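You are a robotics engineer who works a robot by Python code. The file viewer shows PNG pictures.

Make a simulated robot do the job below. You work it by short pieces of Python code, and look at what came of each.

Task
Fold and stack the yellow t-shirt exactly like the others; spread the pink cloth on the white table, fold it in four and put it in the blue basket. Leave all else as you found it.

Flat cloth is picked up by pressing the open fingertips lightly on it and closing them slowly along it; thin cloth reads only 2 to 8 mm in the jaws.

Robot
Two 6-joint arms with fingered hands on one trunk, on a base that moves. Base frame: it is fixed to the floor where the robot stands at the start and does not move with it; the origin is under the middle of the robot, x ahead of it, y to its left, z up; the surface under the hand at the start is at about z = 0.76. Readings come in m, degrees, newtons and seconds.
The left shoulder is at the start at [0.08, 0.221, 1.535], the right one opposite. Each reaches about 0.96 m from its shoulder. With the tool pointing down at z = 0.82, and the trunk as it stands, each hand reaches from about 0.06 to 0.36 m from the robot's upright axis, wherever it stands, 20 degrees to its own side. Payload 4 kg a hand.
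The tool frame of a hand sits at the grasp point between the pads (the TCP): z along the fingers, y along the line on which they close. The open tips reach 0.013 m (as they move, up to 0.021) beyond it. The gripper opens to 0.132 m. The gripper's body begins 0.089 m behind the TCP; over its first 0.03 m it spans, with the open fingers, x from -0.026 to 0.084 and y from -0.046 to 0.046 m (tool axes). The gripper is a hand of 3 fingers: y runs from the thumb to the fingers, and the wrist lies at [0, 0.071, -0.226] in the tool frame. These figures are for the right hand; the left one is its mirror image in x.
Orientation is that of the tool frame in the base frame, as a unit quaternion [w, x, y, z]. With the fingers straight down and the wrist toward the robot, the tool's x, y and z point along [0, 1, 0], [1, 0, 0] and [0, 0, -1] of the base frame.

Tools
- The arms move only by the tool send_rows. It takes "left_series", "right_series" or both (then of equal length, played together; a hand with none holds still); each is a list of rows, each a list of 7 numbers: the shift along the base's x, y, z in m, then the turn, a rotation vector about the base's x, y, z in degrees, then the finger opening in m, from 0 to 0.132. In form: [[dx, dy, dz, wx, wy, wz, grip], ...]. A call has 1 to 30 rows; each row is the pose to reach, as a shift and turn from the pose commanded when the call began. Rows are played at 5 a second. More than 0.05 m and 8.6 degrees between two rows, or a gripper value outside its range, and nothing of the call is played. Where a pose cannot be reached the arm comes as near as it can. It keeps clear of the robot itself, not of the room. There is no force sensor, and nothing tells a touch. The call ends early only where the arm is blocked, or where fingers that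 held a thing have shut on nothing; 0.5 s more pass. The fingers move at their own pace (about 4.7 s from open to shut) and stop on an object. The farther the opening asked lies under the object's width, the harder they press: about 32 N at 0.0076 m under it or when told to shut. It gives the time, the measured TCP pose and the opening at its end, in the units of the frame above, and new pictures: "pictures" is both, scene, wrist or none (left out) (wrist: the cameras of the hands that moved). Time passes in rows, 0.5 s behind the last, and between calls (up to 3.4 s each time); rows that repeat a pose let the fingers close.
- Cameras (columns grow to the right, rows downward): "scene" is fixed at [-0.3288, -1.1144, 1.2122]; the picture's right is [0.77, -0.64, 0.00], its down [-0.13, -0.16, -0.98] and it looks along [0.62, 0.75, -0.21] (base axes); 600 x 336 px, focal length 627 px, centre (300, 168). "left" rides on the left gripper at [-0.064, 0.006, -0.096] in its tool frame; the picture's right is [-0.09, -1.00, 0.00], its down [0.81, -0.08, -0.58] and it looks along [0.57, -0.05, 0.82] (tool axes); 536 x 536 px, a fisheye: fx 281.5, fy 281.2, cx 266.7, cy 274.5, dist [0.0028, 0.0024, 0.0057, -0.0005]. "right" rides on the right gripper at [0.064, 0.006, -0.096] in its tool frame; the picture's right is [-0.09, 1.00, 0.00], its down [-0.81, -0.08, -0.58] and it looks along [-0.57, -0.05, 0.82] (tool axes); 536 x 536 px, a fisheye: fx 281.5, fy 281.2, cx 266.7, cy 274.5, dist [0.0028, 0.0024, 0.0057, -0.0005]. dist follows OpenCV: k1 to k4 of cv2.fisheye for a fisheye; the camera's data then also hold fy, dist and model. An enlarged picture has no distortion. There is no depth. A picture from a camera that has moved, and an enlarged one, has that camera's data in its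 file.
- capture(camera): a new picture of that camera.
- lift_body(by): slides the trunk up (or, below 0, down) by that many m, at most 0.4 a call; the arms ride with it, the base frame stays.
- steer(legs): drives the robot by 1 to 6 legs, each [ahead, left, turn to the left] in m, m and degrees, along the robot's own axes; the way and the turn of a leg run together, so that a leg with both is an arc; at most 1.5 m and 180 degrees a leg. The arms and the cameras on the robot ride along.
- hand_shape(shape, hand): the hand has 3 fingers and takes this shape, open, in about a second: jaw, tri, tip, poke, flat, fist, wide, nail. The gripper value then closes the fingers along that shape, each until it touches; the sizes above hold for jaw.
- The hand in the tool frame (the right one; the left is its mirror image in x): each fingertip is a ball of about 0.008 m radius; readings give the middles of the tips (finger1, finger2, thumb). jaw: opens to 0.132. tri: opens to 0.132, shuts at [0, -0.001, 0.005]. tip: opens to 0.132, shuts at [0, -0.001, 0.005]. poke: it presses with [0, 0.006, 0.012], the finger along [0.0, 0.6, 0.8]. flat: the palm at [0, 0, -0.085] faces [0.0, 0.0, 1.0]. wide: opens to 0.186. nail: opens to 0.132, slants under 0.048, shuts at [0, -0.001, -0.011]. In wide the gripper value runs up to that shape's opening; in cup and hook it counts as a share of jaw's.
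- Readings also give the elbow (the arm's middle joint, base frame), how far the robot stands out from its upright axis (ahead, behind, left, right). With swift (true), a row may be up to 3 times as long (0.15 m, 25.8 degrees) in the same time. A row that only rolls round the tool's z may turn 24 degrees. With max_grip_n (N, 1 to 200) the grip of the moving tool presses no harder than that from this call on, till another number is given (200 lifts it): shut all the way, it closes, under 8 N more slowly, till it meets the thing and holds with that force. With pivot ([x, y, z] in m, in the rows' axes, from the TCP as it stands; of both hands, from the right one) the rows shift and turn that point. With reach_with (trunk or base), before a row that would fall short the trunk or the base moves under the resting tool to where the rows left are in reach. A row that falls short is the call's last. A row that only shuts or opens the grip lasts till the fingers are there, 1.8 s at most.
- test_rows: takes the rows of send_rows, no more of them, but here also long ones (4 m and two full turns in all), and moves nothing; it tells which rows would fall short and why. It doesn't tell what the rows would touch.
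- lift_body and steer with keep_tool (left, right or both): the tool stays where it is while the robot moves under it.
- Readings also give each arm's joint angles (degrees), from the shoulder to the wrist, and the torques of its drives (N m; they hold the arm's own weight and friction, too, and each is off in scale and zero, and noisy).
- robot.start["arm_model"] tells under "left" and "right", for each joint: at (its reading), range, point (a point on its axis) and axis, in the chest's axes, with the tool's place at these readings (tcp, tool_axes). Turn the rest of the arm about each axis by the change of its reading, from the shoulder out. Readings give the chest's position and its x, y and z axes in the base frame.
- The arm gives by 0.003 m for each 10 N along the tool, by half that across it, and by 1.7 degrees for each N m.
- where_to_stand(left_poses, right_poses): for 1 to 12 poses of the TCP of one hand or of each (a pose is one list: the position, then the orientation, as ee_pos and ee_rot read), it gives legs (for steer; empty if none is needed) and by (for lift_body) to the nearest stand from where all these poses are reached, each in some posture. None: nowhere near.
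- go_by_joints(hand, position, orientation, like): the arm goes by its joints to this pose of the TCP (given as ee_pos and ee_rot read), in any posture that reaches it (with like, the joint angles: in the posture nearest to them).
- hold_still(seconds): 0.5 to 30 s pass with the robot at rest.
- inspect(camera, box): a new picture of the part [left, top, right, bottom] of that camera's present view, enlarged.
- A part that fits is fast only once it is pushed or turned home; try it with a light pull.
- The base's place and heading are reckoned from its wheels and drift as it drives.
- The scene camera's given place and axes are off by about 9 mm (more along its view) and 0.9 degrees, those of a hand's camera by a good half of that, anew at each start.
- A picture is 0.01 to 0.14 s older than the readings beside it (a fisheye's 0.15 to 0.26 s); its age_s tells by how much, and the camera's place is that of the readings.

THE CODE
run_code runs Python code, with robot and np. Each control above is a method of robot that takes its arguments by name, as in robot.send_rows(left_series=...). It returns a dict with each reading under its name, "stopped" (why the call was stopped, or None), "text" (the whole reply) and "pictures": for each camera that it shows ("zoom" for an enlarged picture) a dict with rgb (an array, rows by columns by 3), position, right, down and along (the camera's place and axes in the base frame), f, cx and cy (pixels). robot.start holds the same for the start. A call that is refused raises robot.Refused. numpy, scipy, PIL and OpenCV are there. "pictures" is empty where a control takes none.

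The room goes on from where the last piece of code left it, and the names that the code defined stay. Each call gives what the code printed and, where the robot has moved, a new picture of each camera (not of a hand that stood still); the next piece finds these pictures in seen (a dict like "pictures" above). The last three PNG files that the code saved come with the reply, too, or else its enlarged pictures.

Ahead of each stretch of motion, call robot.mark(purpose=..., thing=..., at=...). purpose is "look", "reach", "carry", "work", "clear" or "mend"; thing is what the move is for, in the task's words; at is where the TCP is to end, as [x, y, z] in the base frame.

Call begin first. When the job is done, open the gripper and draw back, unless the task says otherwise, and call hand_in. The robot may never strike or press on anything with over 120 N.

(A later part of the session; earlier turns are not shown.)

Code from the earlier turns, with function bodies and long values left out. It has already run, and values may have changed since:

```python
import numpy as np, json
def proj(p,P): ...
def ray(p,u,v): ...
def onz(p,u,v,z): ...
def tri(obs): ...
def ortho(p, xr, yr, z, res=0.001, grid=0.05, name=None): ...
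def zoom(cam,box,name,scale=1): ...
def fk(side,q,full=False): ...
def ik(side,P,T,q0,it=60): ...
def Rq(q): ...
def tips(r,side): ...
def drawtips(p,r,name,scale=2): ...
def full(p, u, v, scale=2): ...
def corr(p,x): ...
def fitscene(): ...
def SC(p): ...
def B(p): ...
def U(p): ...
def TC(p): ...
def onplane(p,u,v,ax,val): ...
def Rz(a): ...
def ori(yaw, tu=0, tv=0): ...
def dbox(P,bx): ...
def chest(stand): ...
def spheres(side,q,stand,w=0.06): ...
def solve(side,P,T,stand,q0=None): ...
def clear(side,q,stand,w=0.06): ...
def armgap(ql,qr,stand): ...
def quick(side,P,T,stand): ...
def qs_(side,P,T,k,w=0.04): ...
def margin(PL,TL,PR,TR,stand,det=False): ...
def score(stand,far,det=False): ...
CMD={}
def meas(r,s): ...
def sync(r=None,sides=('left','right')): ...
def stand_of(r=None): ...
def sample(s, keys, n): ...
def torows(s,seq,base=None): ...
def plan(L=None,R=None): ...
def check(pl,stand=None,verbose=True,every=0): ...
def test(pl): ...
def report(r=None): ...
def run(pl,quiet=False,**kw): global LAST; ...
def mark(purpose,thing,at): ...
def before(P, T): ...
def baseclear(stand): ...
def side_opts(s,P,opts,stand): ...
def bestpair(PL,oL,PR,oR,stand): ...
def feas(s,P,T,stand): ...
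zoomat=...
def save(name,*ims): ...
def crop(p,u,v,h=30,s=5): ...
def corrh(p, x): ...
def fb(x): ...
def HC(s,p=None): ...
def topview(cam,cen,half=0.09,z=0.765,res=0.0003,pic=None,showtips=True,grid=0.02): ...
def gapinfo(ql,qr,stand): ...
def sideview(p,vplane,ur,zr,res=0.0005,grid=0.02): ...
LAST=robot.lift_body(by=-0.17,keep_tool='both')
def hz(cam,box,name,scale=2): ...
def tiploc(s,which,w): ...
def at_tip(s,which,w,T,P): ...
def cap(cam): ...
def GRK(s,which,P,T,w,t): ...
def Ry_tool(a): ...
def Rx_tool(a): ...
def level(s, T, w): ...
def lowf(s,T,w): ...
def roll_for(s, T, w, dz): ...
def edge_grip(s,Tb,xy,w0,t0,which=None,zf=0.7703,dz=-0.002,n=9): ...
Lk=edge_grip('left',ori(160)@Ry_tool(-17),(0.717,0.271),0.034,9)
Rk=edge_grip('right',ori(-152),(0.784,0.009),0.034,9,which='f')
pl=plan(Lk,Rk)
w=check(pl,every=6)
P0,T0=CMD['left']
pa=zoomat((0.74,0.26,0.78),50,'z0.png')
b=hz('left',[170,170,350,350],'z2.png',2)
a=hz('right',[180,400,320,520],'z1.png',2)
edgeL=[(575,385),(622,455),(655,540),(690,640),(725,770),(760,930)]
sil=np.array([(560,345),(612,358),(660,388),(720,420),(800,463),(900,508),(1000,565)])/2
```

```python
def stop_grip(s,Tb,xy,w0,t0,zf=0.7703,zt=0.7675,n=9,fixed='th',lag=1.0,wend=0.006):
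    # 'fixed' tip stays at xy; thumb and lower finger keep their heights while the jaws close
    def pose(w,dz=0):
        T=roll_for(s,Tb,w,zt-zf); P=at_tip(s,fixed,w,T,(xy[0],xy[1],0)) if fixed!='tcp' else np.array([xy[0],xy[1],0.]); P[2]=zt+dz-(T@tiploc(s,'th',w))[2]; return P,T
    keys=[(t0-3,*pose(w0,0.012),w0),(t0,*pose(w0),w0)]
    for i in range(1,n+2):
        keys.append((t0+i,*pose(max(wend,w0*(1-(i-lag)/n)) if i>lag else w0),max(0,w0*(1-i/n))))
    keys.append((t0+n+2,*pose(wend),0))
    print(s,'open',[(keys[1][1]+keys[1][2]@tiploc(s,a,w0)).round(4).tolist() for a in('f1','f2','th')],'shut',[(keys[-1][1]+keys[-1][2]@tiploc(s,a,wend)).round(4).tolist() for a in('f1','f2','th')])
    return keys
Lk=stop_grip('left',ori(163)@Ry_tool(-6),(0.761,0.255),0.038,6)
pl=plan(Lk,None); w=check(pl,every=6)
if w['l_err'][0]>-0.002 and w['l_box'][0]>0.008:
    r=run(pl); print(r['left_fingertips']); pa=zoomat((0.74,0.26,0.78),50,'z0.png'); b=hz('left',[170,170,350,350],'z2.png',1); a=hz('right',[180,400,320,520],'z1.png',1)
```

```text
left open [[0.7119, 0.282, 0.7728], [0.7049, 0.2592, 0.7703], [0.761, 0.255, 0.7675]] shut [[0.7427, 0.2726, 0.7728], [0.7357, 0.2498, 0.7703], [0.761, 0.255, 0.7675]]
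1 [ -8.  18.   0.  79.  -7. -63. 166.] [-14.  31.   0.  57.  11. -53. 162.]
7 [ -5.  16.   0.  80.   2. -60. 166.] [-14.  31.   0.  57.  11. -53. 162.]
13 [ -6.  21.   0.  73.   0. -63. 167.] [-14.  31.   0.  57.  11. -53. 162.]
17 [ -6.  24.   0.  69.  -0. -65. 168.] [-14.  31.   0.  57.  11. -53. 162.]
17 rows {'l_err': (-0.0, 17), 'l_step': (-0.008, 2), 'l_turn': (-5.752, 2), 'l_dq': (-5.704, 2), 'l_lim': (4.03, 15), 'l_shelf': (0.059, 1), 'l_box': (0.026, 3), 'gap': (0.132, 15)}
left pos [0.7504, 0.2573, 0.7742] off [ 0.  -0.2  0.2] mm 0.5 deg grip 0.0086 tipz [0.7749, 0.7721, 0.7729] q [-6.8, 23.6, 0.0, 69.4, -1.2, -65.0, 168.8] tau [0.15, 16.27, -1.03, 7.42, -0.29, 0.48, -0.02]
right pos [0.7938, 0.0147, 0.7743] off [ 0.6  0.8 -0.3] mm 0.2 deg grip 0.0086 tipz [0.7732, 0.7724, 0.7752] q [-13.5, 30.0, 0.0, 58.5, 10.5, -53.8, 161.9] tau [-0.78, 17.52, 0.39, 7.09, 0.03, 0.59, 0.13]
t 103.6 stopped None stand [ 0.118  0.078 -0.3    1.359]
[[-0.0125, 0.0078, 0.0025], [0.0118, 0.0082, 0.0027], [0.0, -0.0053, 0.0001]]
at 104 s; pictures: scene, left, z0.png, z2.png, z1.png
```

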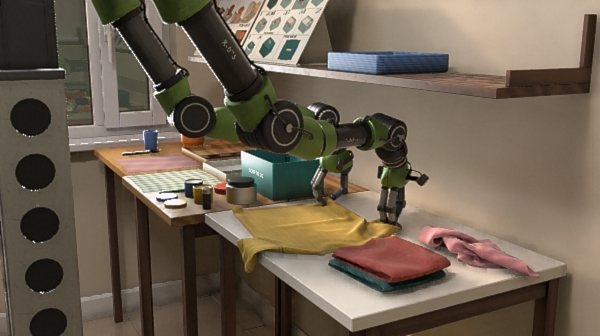

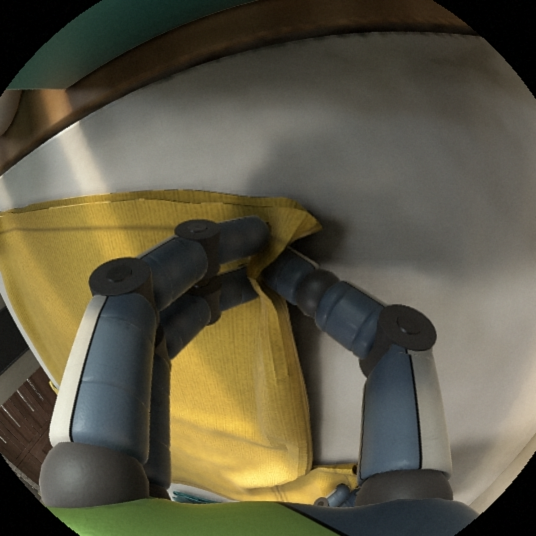

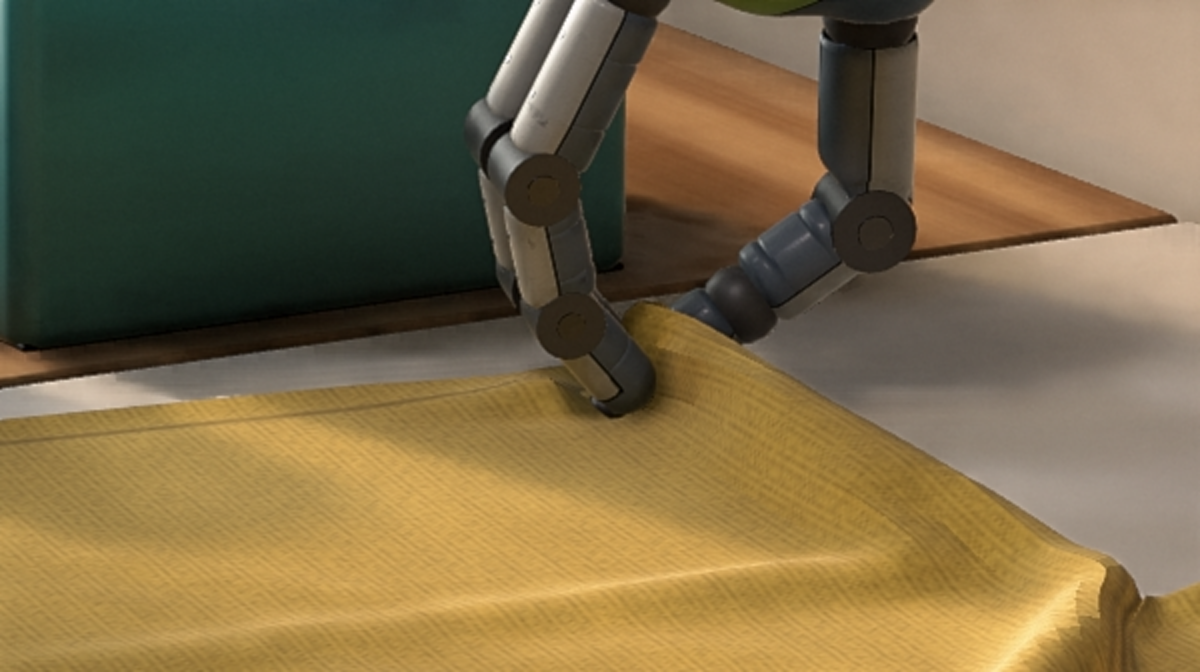

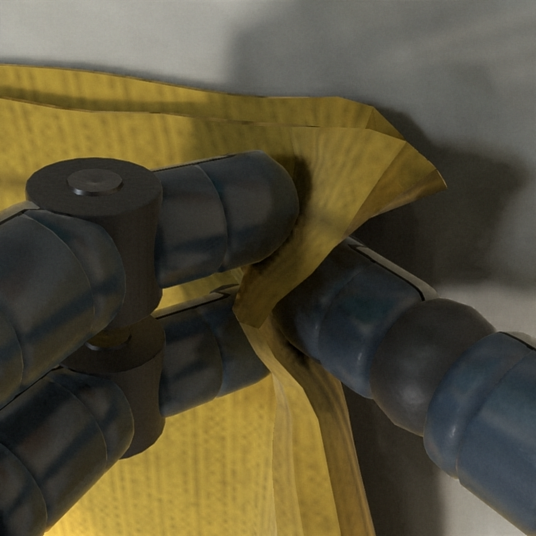

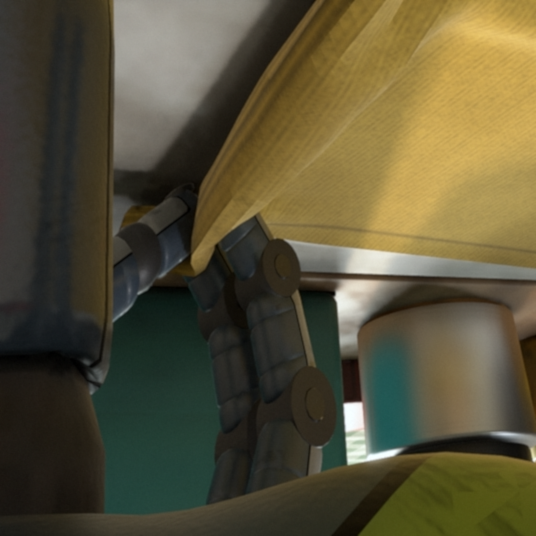

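```python
mark('work','yellow t-shirt',(0.878,0.022,0.787))
Lk=[(3,CMD['left'][0]+[0.002,0,0.006],None,0),(11,(0.795,0.262,0.786),ori(160,-5)@Ry_tool(-8),0)]
Rk=[(3,CMD['right'][0]+[0.012,0.001,0.007],ori(-152,3),0),(11,(0.878,0.022,0.788),ori(-152,22),0)]
pl=plan(Lk,Rk); w=check(pl,every=5)
if min(w['l_err'][0],w['r_err'][0])>-0.002 and w['l_box'][0]>0.008 and w['r_shelf'][0]>0.012:
    r=run(pl); pa=zoomat((0.66,0.12,0.78),115,'z0.png')
    save('o1.png',ortho(pa,(0.40,0.94),(-0.15,0.39),0.766,res=0.0006))
```

```text
1 [ -6.  24.   0.  69.  -0. -65. 168.] [-14.  30.   0.  58.  11. -52. 162.]
6 [ -5.  25.   0.  69.   1. -63. 166.] [-14.  27.   0.  61.  12. -38. 158.]
11 [ -4.  26.   0.  67.   5. -57. 160.] [-14.  30.   0.  53.  14. -24. 152.]
11 rows {'l_err': (-0.0, 11), 'l_step': (-0.008, 7), 'l_turn': (-1.667, 7), 'l_dq': (-1.561, 8), 'l_lim': (4.03, 1), 'l_shelf': (0.052, 6), 'l_box': (0.028, 10), 'r_err': (-0.0, 11), 'r_step': (-0.013, 7), 'r_turn': (-3.151, 6), 'r_dq': (-4.11, 7), 'r_lim': (10.467, 1), 'r_shelf': (0.062, 1), 'gap': (0.133, 1)}
left pos [0.7952, 0.2618, 0.7853] off [ 0.2 -0.2 -0.7] mm 0.5 deg grip 0.0083 tipz [0.7849, 0.782, 0.7847] q [-4.8, 25.6, 0.0, 67.4, 4.3, -57.4, 161.5] tau [-0.06, 17.21, -0.73, 8.14, -0.33, 0.61, 0.05]
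right pos [0.8785, 0.0223, 0.7874] off [ 0.5  0.3 -0.6] mm 0.1 deg grip 0.0076 tipz [0.7865, 0.782, 0.7896] q [-13.7, 29.2, 0.0, 54.6, 14.2, -24.3, 151.9] tau [-0.71, 17.11, 0.67, 7.85, -0.12, 0.88, 0.13]
t 106.4 stopped None stand [ 0.118  0.078 -0.3    1.359]
at 106 s; pictures: scene, right, left, z0.png, o1.png
```

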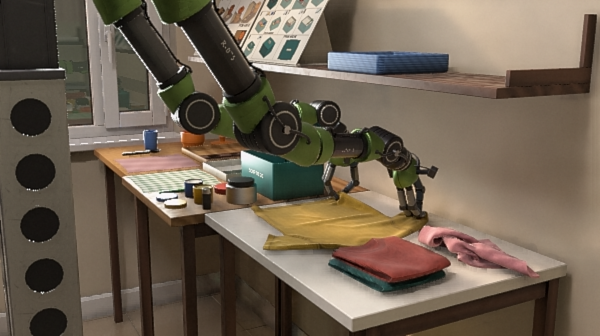

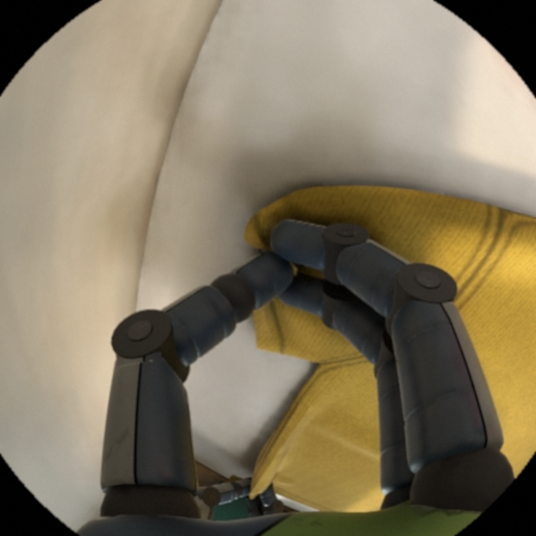

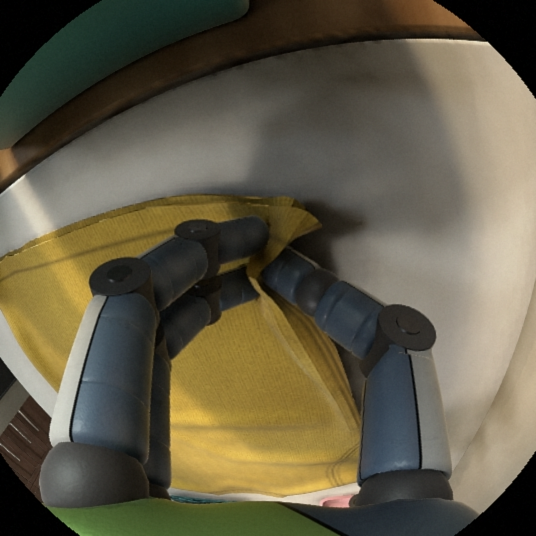

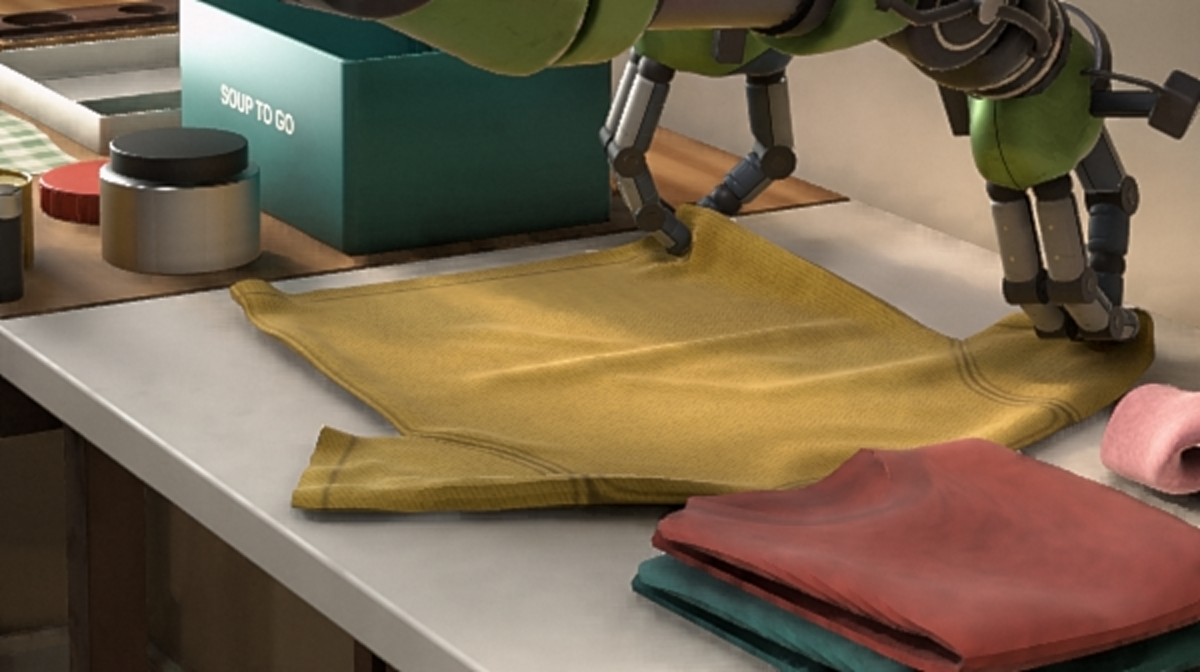

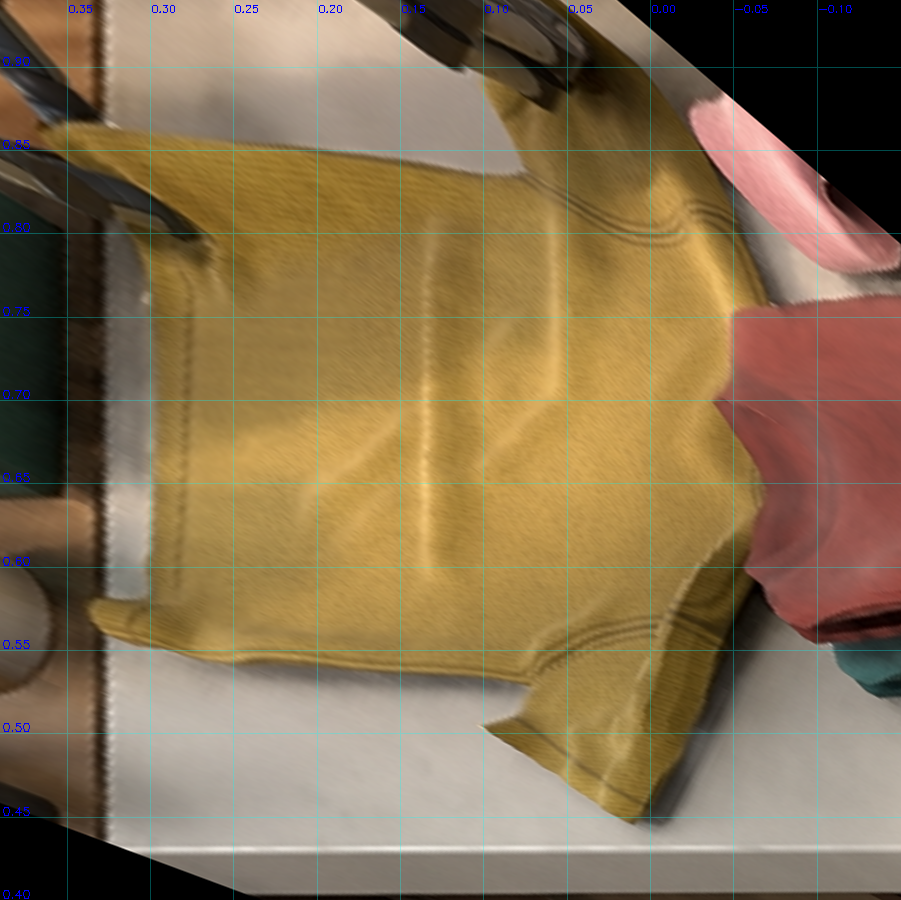

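```python
mark('work','yellow t-shirt',(0.657,0.022,0.79))
Lk=[(5,(0.787,0.262,0.795),ori(160,0)@Ry_tool(-8),0),(10,(0.769,0.262,0.801),ori(160,8)@Ry_tool(-8),0),(14,(0.755,0.262,0.796),ori(160,14)@Ry_tool(-8),0),(18,(0.746,0.262,0.788),ori(160,18)@Ry_tool(-8),0)]
Rk=[(5,(0.84,0.022,0.838),ori(-152,22),0),(10,(0.768,0.022,0.864),ori(-152,22),0),(14,(0.70,0.022,0.838),ori(-152,22),0),(18,(0.657,0.022,0.792),ori(-152,22),0)]
pl=plan(Lk,Rk); w=check(pl,every=5)
if min(w['l_err'][0],w['r_err'][0])>-0.002 and w['l_box'][0]>0.008 and w['r_shelf'][0]>0.012:
    r=run(pl); pa=zoomat((0.70,0.12,0.78),90,'z0.png')
    save('o1.png',topview('left',(0.70,0.21),half=0.12,res=0.0004,z=0.772,pic=cap('left')),topview('right',(0.70,0.02),half=0.12,res=0.0004,z=0.772,pic=cap('right')))
```

```text
1 [ -4.  25.   0.  67.   5. -57. 160.] [-14.  29.   0.  55.  14. -25. 153.]
6 [ -4.  19.   0.  77.   5. -55. 160.] [-15.  20.   0.  78.   7. -38. 160.]
11 [ -5.  11.   0.  86.   4. -48. 160.] [-18.   8.   0.  97.   3. -45. 165.]
16 [ -5.   5.   0.  90.   3. -38. 160.] [-22.  -4.   0. 102.  -2. -39. 171.]
18 [ -6.   4.   0.  91.   3. -36. 160.] [-23.  -6.   0. 101.  -3. -35. 172.]
18 rows {'l_err': (-0.0, 18), 'l_step': (-0.004, 9), 'l_turn': (-1.714, 9), 'l_dq': (-2.212, 8), 'l_lim': (11.544, 5), 'l_shelf': (0.052, 2), 'l_box': (0.028, 1), 'r_err': (-0.002, 18), 'r_step': (-0.021, 16), 'r_turn': (-0.0, 5), 'r_dq': (-5.476, 3), 'r_lim': (0.0, 18), 'r_shelf': (0.05, 6), 'gap': (0.136, 2)}
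at 106 s; pictures: none, as the robot has not moved
```

```python
Rk=[(5,(0.84,0.022,0.838),ori(-151,22),0),(10,(0.768,0.022,0.864),ori(-149,22),0),(14,(0.70,0.022,0.838),ori(-147,20),0),(18,(0.657,0.022,0.792),ori(-146,18),0)]
pl=plan(Lk,Rk); w=check(pl)
def safe(w,m=0.008):
    bad=[k for k,v in w.items() if (k.endswith('_err') and v[0]<-0.002) or (k[2:] in('shelf','box','jar','wall') and v[0]<m) or (k=='gap' and v[0]<0.0) or (k.endswith('_turn') and v[0]<-8.5) or (k.endswith('_step') and v[0]<-0.049)]
    if bad: print('NOT RUN',bad)
    return not bad
if safe(w):
    r=run(pl); pa=zoomat((0.70,0.12,0.78),90,'z0.png')
    save('o1.png',topview('left',(0.70,0.21),half=0.12,res=0.0004,z=0.772,pic=cap('left')),topview('right',(0.70,0.02),half=0.12,res=0.0004,z=0.772,pic=cap('right')))
```

```text
18 rows {'l_err': (-0.0, 18), 'l_step': (-0.004, 9), 'l_turn': (-1.714, 9), 'l_dq': (-2.212, 8), 'l_lim': (11.544, 5), 'l_shelf': (0.052, 2), 'l_box': (0.028, 1), 'r_err': (-0.0, 18), 'r_step': (-0.021, 16), 'r_turn': (-0.842, 13), 'r_dq': (-5.469, 3), 'r_lim': (11.669, 18), 'r_shelf': (0.049, 6), 'gap': (0.136, 2)}
left pos [0.7463, 0.2615, 0.7876] off [ 0.3 -0.5 -0.4] mm 0.5 deg grip 0.0083 tipz [0.786, 0.78, 0.789] q [-6.4, 4.0, 0.0, 90.7, 1.6, -36.3, 162.0] tau [0.73, 10.58, -1.14, 7.92, -0.21, 0.93, -0.07]
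right pos [0.6571, 0.0226, 0.7914] off [ 0.1  0.6 -0.6] mm 0.3 deg grip 0.0073 tipz [0.7908, 0.7864, 0.7934] q [-20.4, -4.1, 0.0, 101.5, 7.1, -41.9, 159.3] tau [-1.03, 7.15, 0.59, 7.64, -0.12, 0.93, 0.16]
t 110.4 stopped None stand [ 0.118  0.078 -0.3    1.359]
at 110 s; pictures: scene, right, left, z0.png, o1.png
```

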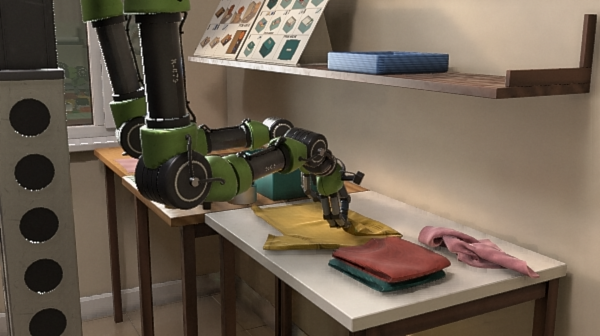

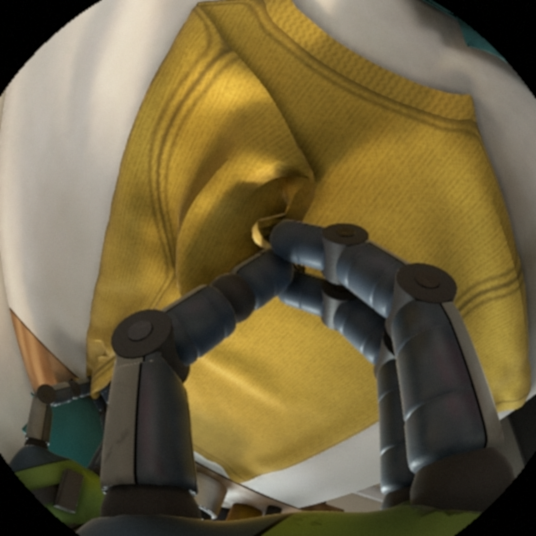

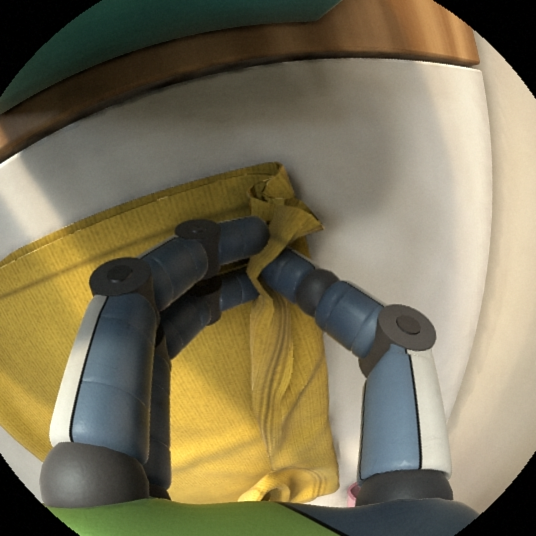

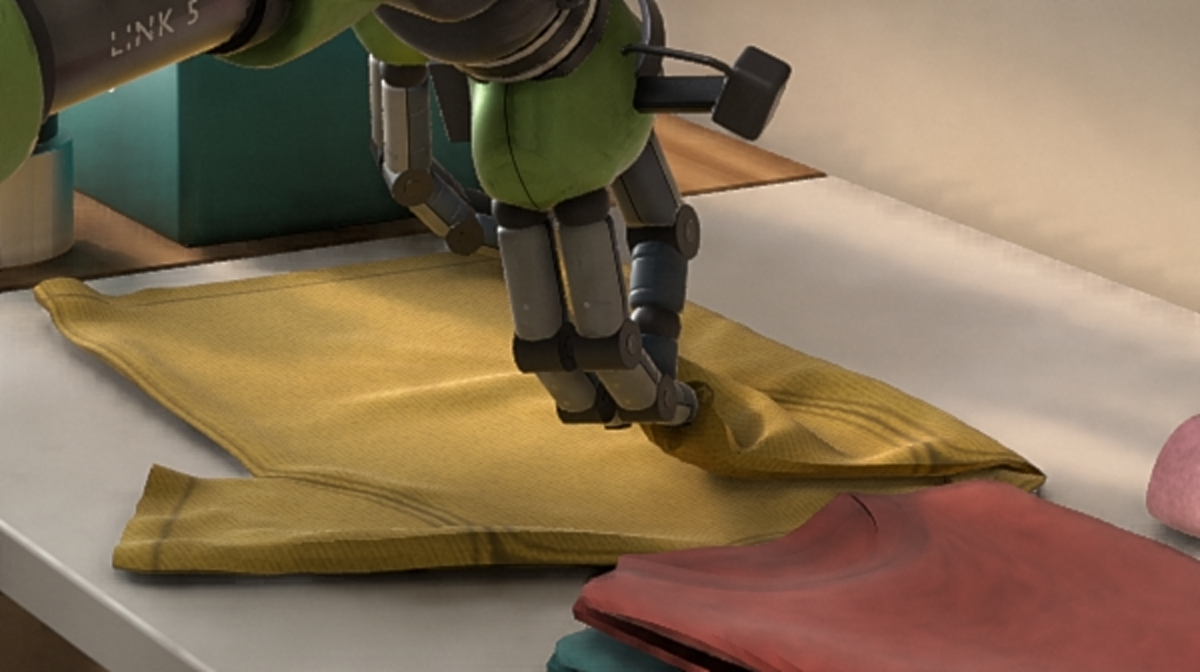

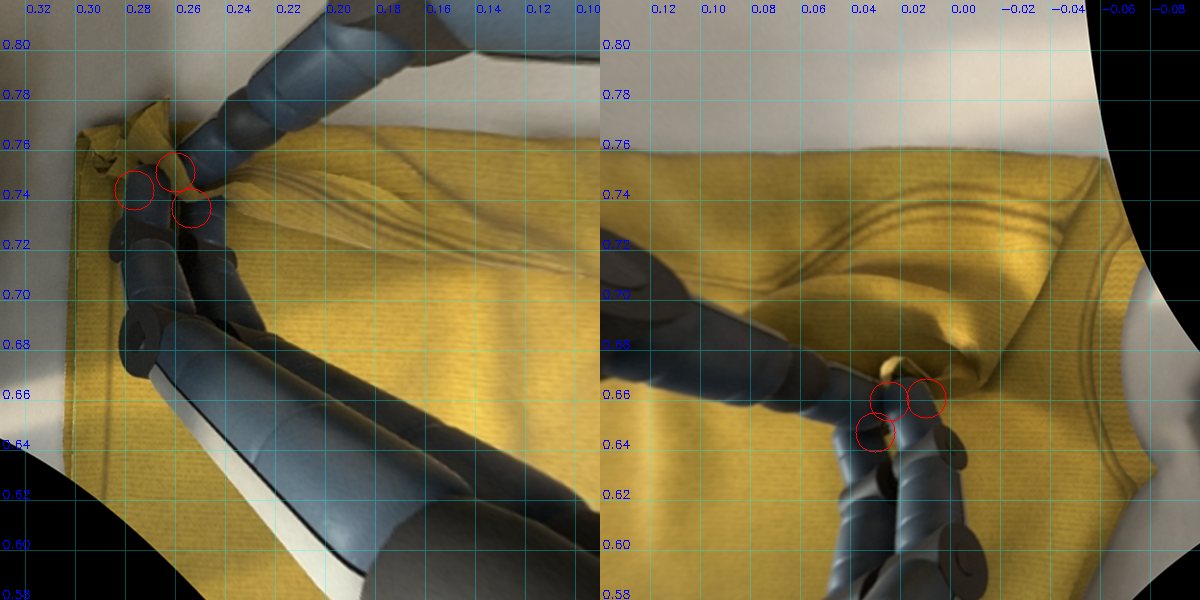

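```python
TLs=roll_for('left',ori(160)@Ry_tool(-17),0.035,-0.004); TRs=roll_for('right',ori(-146),0.035,-0.004)
P0,T0=CMD['left']; P1,T1=CMD['right']
Lk=[(3,P0+[0,0,0.001],T0,0.018),GRK('left','th',(0.785,0.272,0.786),TLs,0.035,8)]
Rk=[(3,P1+[0,0,0.001],T1,0.018),GRK('right','th',(0.70,0.024,0.792),TRs,0.035,8)]
pl=plan(Lk,Rk); w=check(pl)
mark('work','yellow t-shirt',(0.60,0.01,0.785))
if safe(w):
    r=run(pl); pa=zoomat((0.70,0.12,0.78),90,'z0.png')
    save('o1.png',topview('left',(0.72,0.22),half=0.1,res=0.00033,z=0.775,pic=cap('left')),topview('right',(0.68,0.02),half=0.1,res=0.00033,z=0.775,pic=cap('right')))
```

```text
8 rows {'l_err': (-0.0, 8), 'l_step': (-0.007, 6), 'l_turn': (-7.9, 6), 'l_dq': (-7.819, 6), 'l_lim': (6.541, 8), 'l_shelf': (0.054, 8), 'l_box': (0.029, 1), 'r_err': (-0.0, 8), 'r_step': (-0.008, 6), 'r_turn': (-6.742, 6), 'r_dq': (-7.804, 6), 'r_lim': (11.079, 8), 'gap': (0.138, 8)}
left pos [0.7597, 0.2782, 0.794] off [-0.6 -0.1 -0.1] mm 0.3 deg grip 0.035 tipz [0.7971, 0.7905, 0.7863] q [-8.6, 20.9, 0.0, 75.0, -10.0, -62.9, 166.1] tau [-0.02, 16.77, -0.79, 7.18, -0.48, 0.56, -0.07]
right pos [0.6785, 0.0103, 0.7988] off [0.1 0.9 0.3] mm 0.4 deg grip 0.0337 tipz [0.796, 0.7966, 0.7923] q [-15.8, 11.5, 0.0, 90.2, 11.1, -68.5, 160.6] tau [-0.4, 11.7, 0.52, 7.73, 0.06, 0.6, 0.1]
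t 113.2 stopped None stand [ 0.118  0.078 -0.3    1.359]
at 113 s; pictures: scene, right, left, z0.png, o1.png
```

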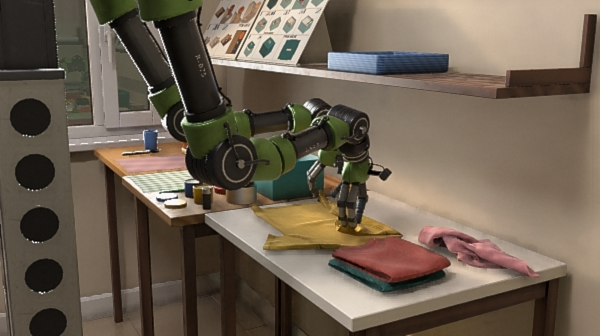

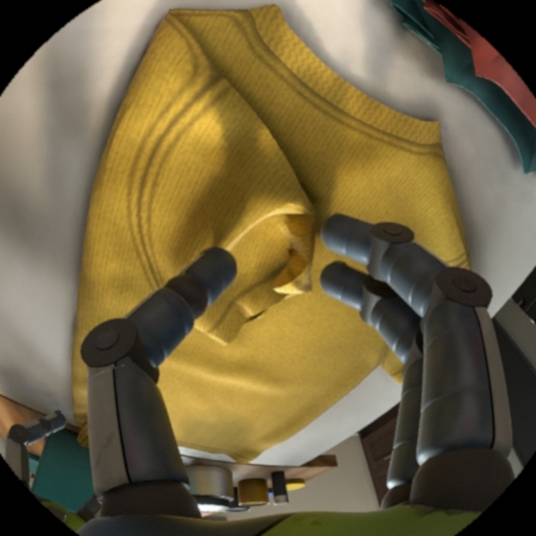

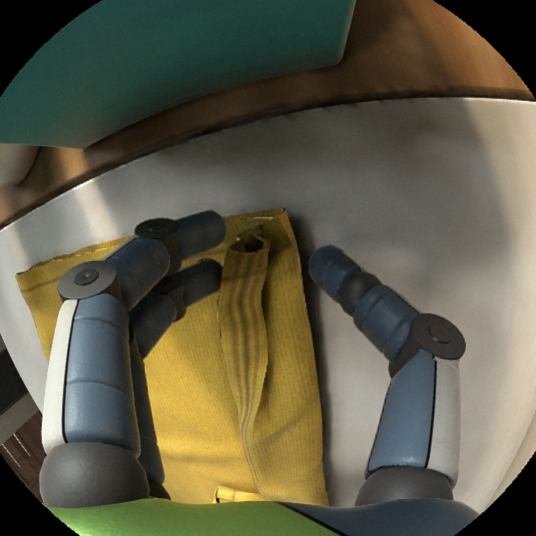

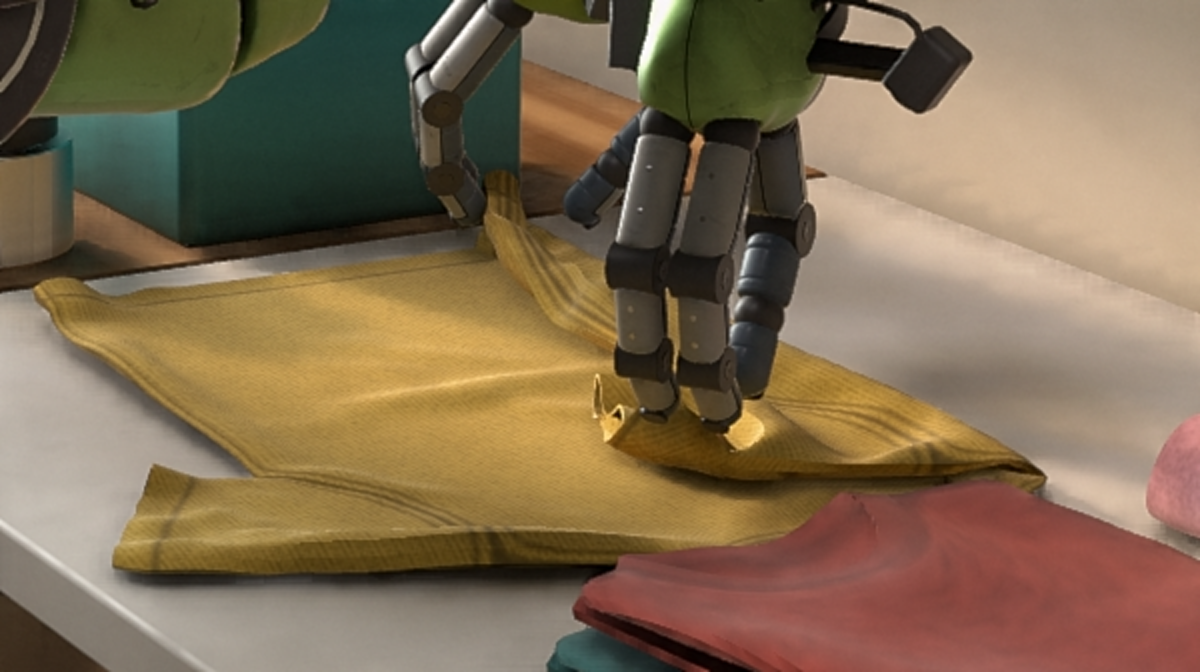

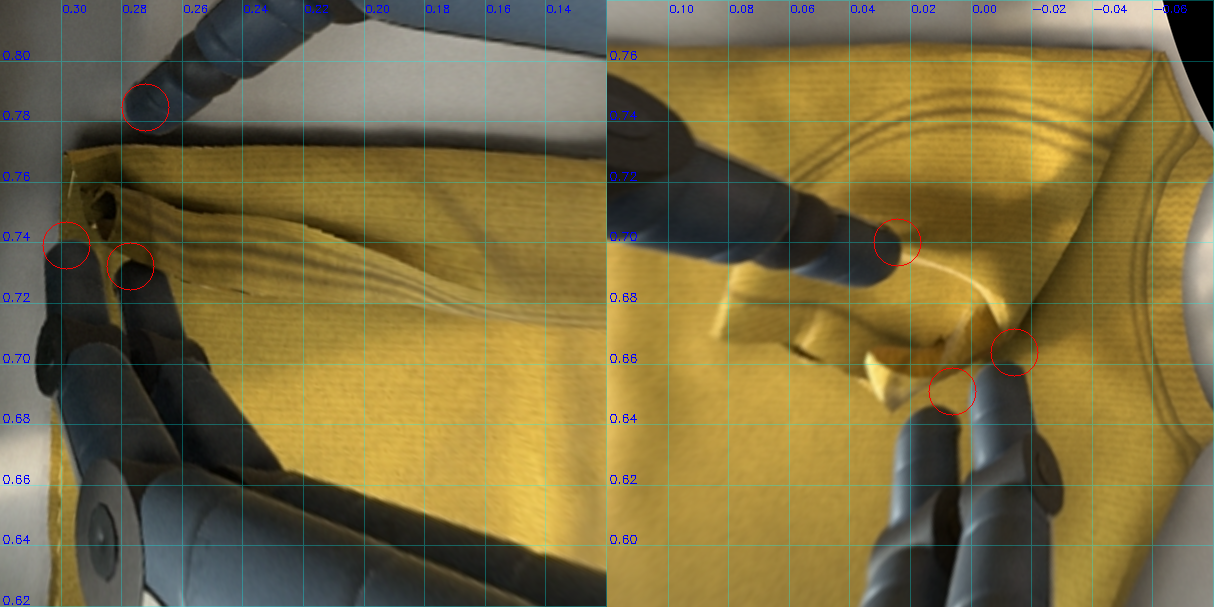

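```python
TRs2=roll_for('right',ori(-144),0.035,-0.004)
Lk=[GRK('left','th',(0.763,0.275,0.7795),TLs,0.035,3),GRK('left','th',(0.742,0.276,0.7765),TLs,0.035,6),GRK('left','th',(0.70,0.276,0.776),TLs,0.035,12),GRK('left','th',(0.675,0.274,0.80),TLs,0.035,15),(22,(0.56,0.275,0.85),ori(157)@Ry_tool(-8),0.04)]
Rk=[GRK('right','th',(0.692,0.022,0.780),TRs,0.035,3),GRK('right','th',(0.68,0.02,0.7765),TRs,0.035,5),GRK('right','th',(0.625,0.016,0.776),TRs2,0.035,12),GRK('right','th',(0.60,0.016,0.802),TRs2,0.035,15),(22,(0.50,0.025,0.86),ori(-118,8),0.04)]
pl=plan(Lk,Rk); w=check(pl,every=5)
if safe(w):
    r=run(pl); pa=zoomat((0.65,0.12,0.78),105,'z0.png')
    save('o1.png',topview('left',(0.61,0.16),half=0.2,res=0.00062,z=0.768,pic=cap('left'),grid=0.05),topview('right',(0.61,0.08),half=0.2,res=0.00062,z=0.768,pic=cap('right'),grid=0.05))
```

```text
1 [ -8.  20.   0.  75.  -9. -63. 165.] [-16.  12.   0.  89.  11. -68. 161.]
6 [ -8.  14.   0.  83.  -9. -64. 165.] [-17.   8.   0.  92.  11. -67. 161.]
11 [ -9.   8.   0.  90. -10. -66. 166.] [-17.   2.   0.  99.  11. -68. 160.]
16 [-10.   2.   0. 103.  -9. -72. 166.] [-20.  -4.   0. 111.  11. -74. 162.]
21 [ -5. -12.   0. 123.   5. -71. 160.] [-24. -16.   0. 127.  21. -73. 142.]
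22 [ -5. -13.   0. 124.   6. -71. 159.] [-24. -17.   0. 128.  22. -73. 140.]
22 rows {'l_err': (-0.0, 22), 'l_step': (-0.019, 18), 'l_turn': (-2.996, 19), 'l_dq': (-4.89, 18), 'l_lim': (5.953, 13), 'l_shelf': (0.056, 1), 'l_box': (0.031, 6), 'l_jar': (0.076, 12), 'r_err': (-0.0, 22), 'r_step': (-0.019, 18), 'r_turn': (-6.121, 19), 'r_dq': (-4.898, 19), 'r_lim': (9.417, 15), 'gap': (0.139, 1)}
left pos [0.5602, 0.275, 0.8496] off [ 0.2 -0.  -0.4] mm 0.4 deg grip 0.0396 tipz [0.847, 0.8422, 0.8461] q [-5.7, -12.7, 0.0, 124.0, 5.0, -71.1, 160.2] tau [0.5, 4.86, -0.8, 7.79, -0.22, 0.47, -0.04]
right pos [0.5008, 0.0257, 0.86] off [0.8 0.7 0. ] mm 0.1 deg grip 0.0383 tipz [0.8548, 0.8514, 0.8582] q [-23.6, -16.7, 0.0, 128.3, 22.0, -72.9, 139.8] tau [-0.23, 2.93, 0.55, 7.59, 0.21, 0.54, 0.08]
t 118.2 stopped None stand [ 0.118  0.078 -0.3    1.359]
at 118 s; pictures: scene, right, left, z0.png, o1.png
```

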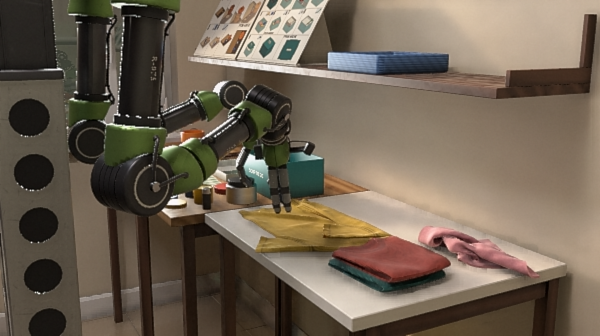

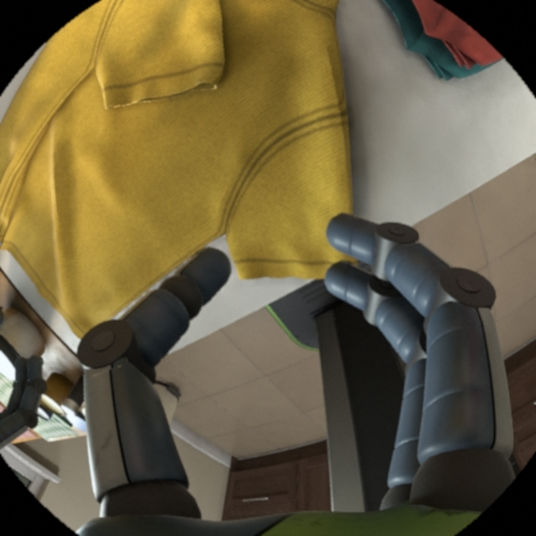

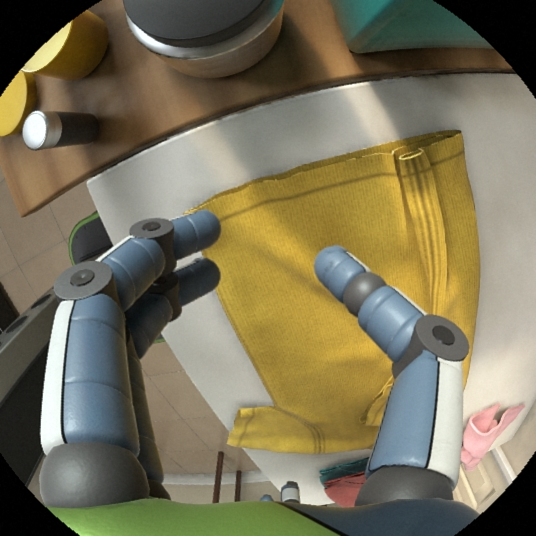

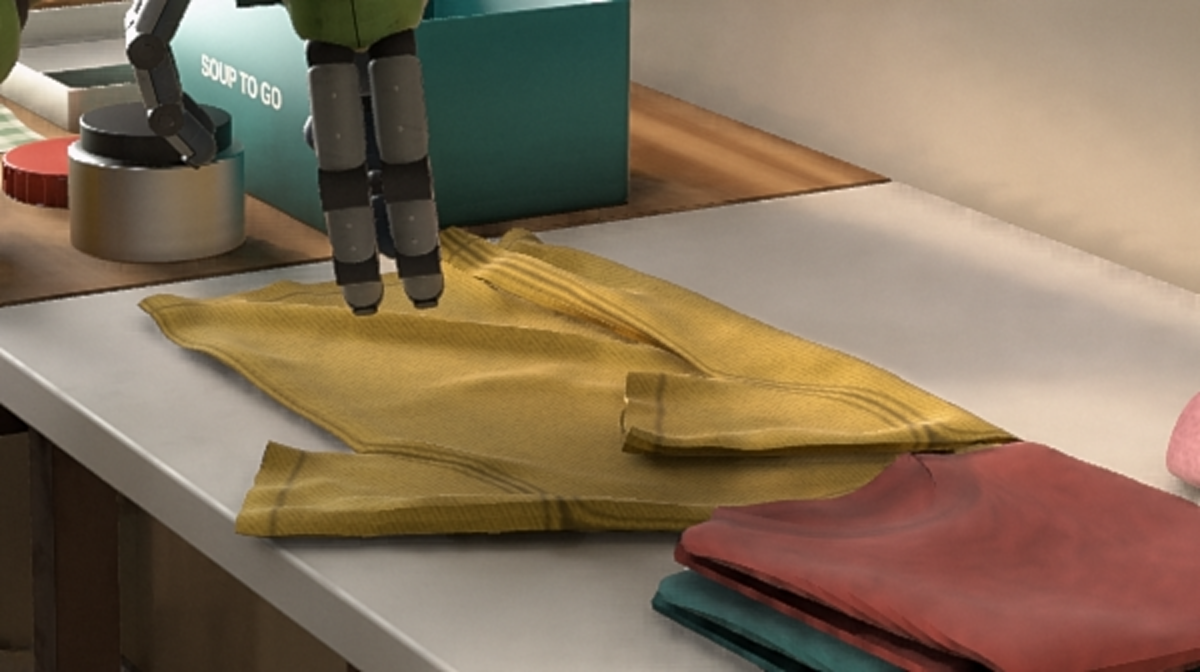

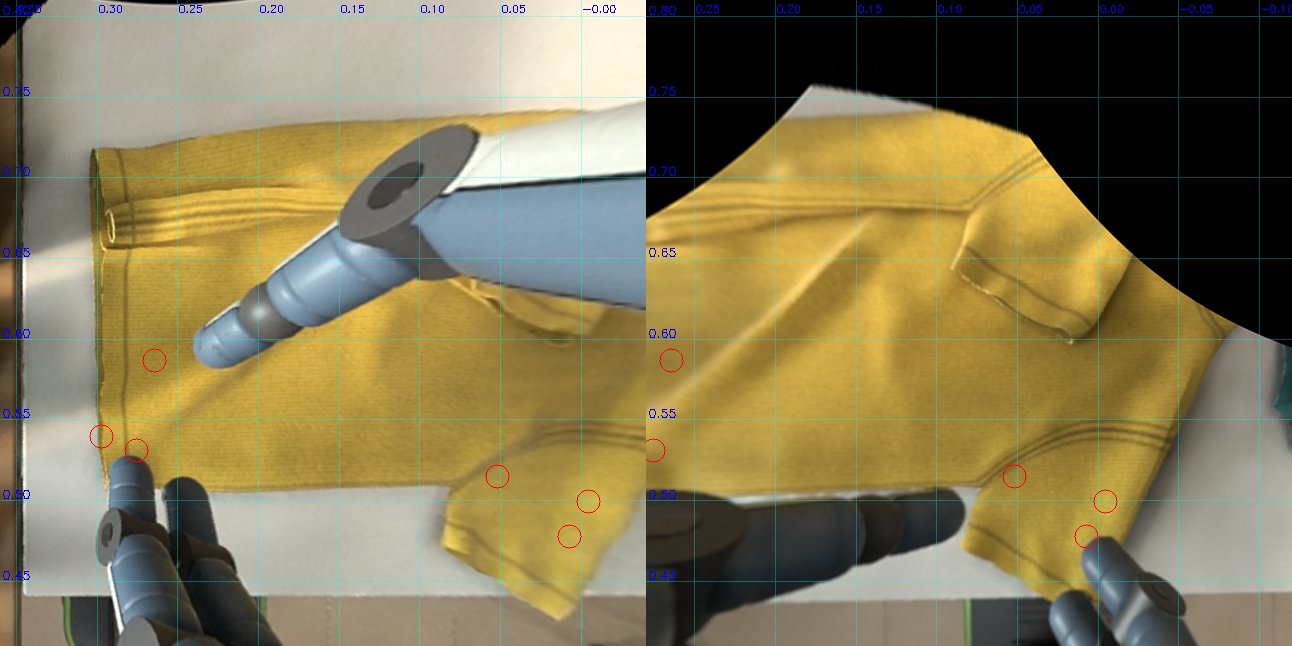

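```python
mark('reach','yellow t-shirt',(0.45,0.022,0.775))
Lk=stop_grip('left',ori(160)@Ry_tool(-3),(0.540,0.266),0.036,10,zf=0.7675,zt=0.7703)
Rk=stop_grip('right',ori(-130),(0.460,0.029),0.036,10,zf=0.7675,zt=0.7703)
pl=plan(Lk,Rk); w=check(pl,every=5)
if safe(w):
    r=run(pl); print(r['left_fingertips'],r['right_fingertips']); pa=zoomat((0.52,0.14,0.78),70,'z0.png')
    b=hz('left',[170,170,350,350],'z2.png',1); a=hz('right',[190,170,370,350],'z1.png',1)
```

```text
left open [[0.4944, 0.2955, 0.7688], [0.4862, 0.273, 0.7675], [0.54, 0.266, 0.7703]] shut [[0.5226, 0.2852, 0.7688], [0.5144, 0.2627, 0.7675], [0.54, 0.266, 0.7703]]
right open [[0.4352, -0.0193, 0.7675], [0.4168, -0.0038, 0.7675], [0.46, 0.029, 0.7703]] shut [[0.4545, 0.0038, 0.7675], [0.4361, 0.0192, 0.7675], [0.46, 0.029, 0.7703]]
1 [ -4. -14.   0. 124.   6. -70. 159.] [-24. -17.   0. 128.  22. -72. 141.]
6 [ -2. -21.   0. 121.  11. -60. 159.] [-25. -25.   0. 124.  19. -61. 151.]
11 [ -2. -22.   0. 118.  12. -57. 158.] [-26. -26.   0. 121.  19. -57. 150.]
16 [ -2. -21.   0. 117.  12. -56. 158.] [-26. -25.   0. 120.  20. -56. 151.]
21 [ -2. -21.   0. 117.  12. -55. 158.] [-26. -25.   0. 119.  21. -55. 150.]
21 rows {'l_err': (-0.0, 21), 'l_step': (-0.016, 4), 'l_turn': (-1.257, 4), 'l_dq': (-2.437, 4), 'l_lim': (12.645, 3), 'l_jar': (0.04, 10), 'r_err': (-0.0, 21), 'r_step': (-0.019, 4), 'r_turn': (-2.965, 4), 'r_dq': (-2.673, 4), 'r_lim': (19.153, 1), 'gap': (0.149, 1)}
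left pos [0.5283, 0.2695, 0.7736] off [-0.1 -0.5 -0.1] mm 0.6 deg grip 0.0079 tipz [0.7718, 0.7706, 0.774] q [-3.3, -20.1, 0.0, 116.8, 10.8, -55.2, 160.0] tau [0.23, 3.47, -0.91, 7.64, -0.13, 0.6, -0.02]
right pos [0.452, 0.02, 0.7732] off [-0.2  0.4 -0.1] mm 0.1 deg grip 0.0092 tipz [0.7712, 0.7707, 0.7733] q [-25.2, -25.2, 0.0, 119.7, 21.2, -54.7, 149.1] tau [-0.24, 0.99, 0.66, 7.22, 0.19, 0.57, 0.1]
t 123.2 stopped None stand [ 0.118  0.078 -0.3    1.359]
[[-0.0121, 0.0053, 0.0021], [0.0124, 0.0051, 0.0022], [-0.0005, -0.005, -0.0001]] [[0.0123, 0.0076, 0.0014], [-0.012, 0.0076, 0.0019], [0.0, -0.0044, 0.0002]]
at 123 s; pictures: scene, right, left, z0.png, z2.png, z1.png
```

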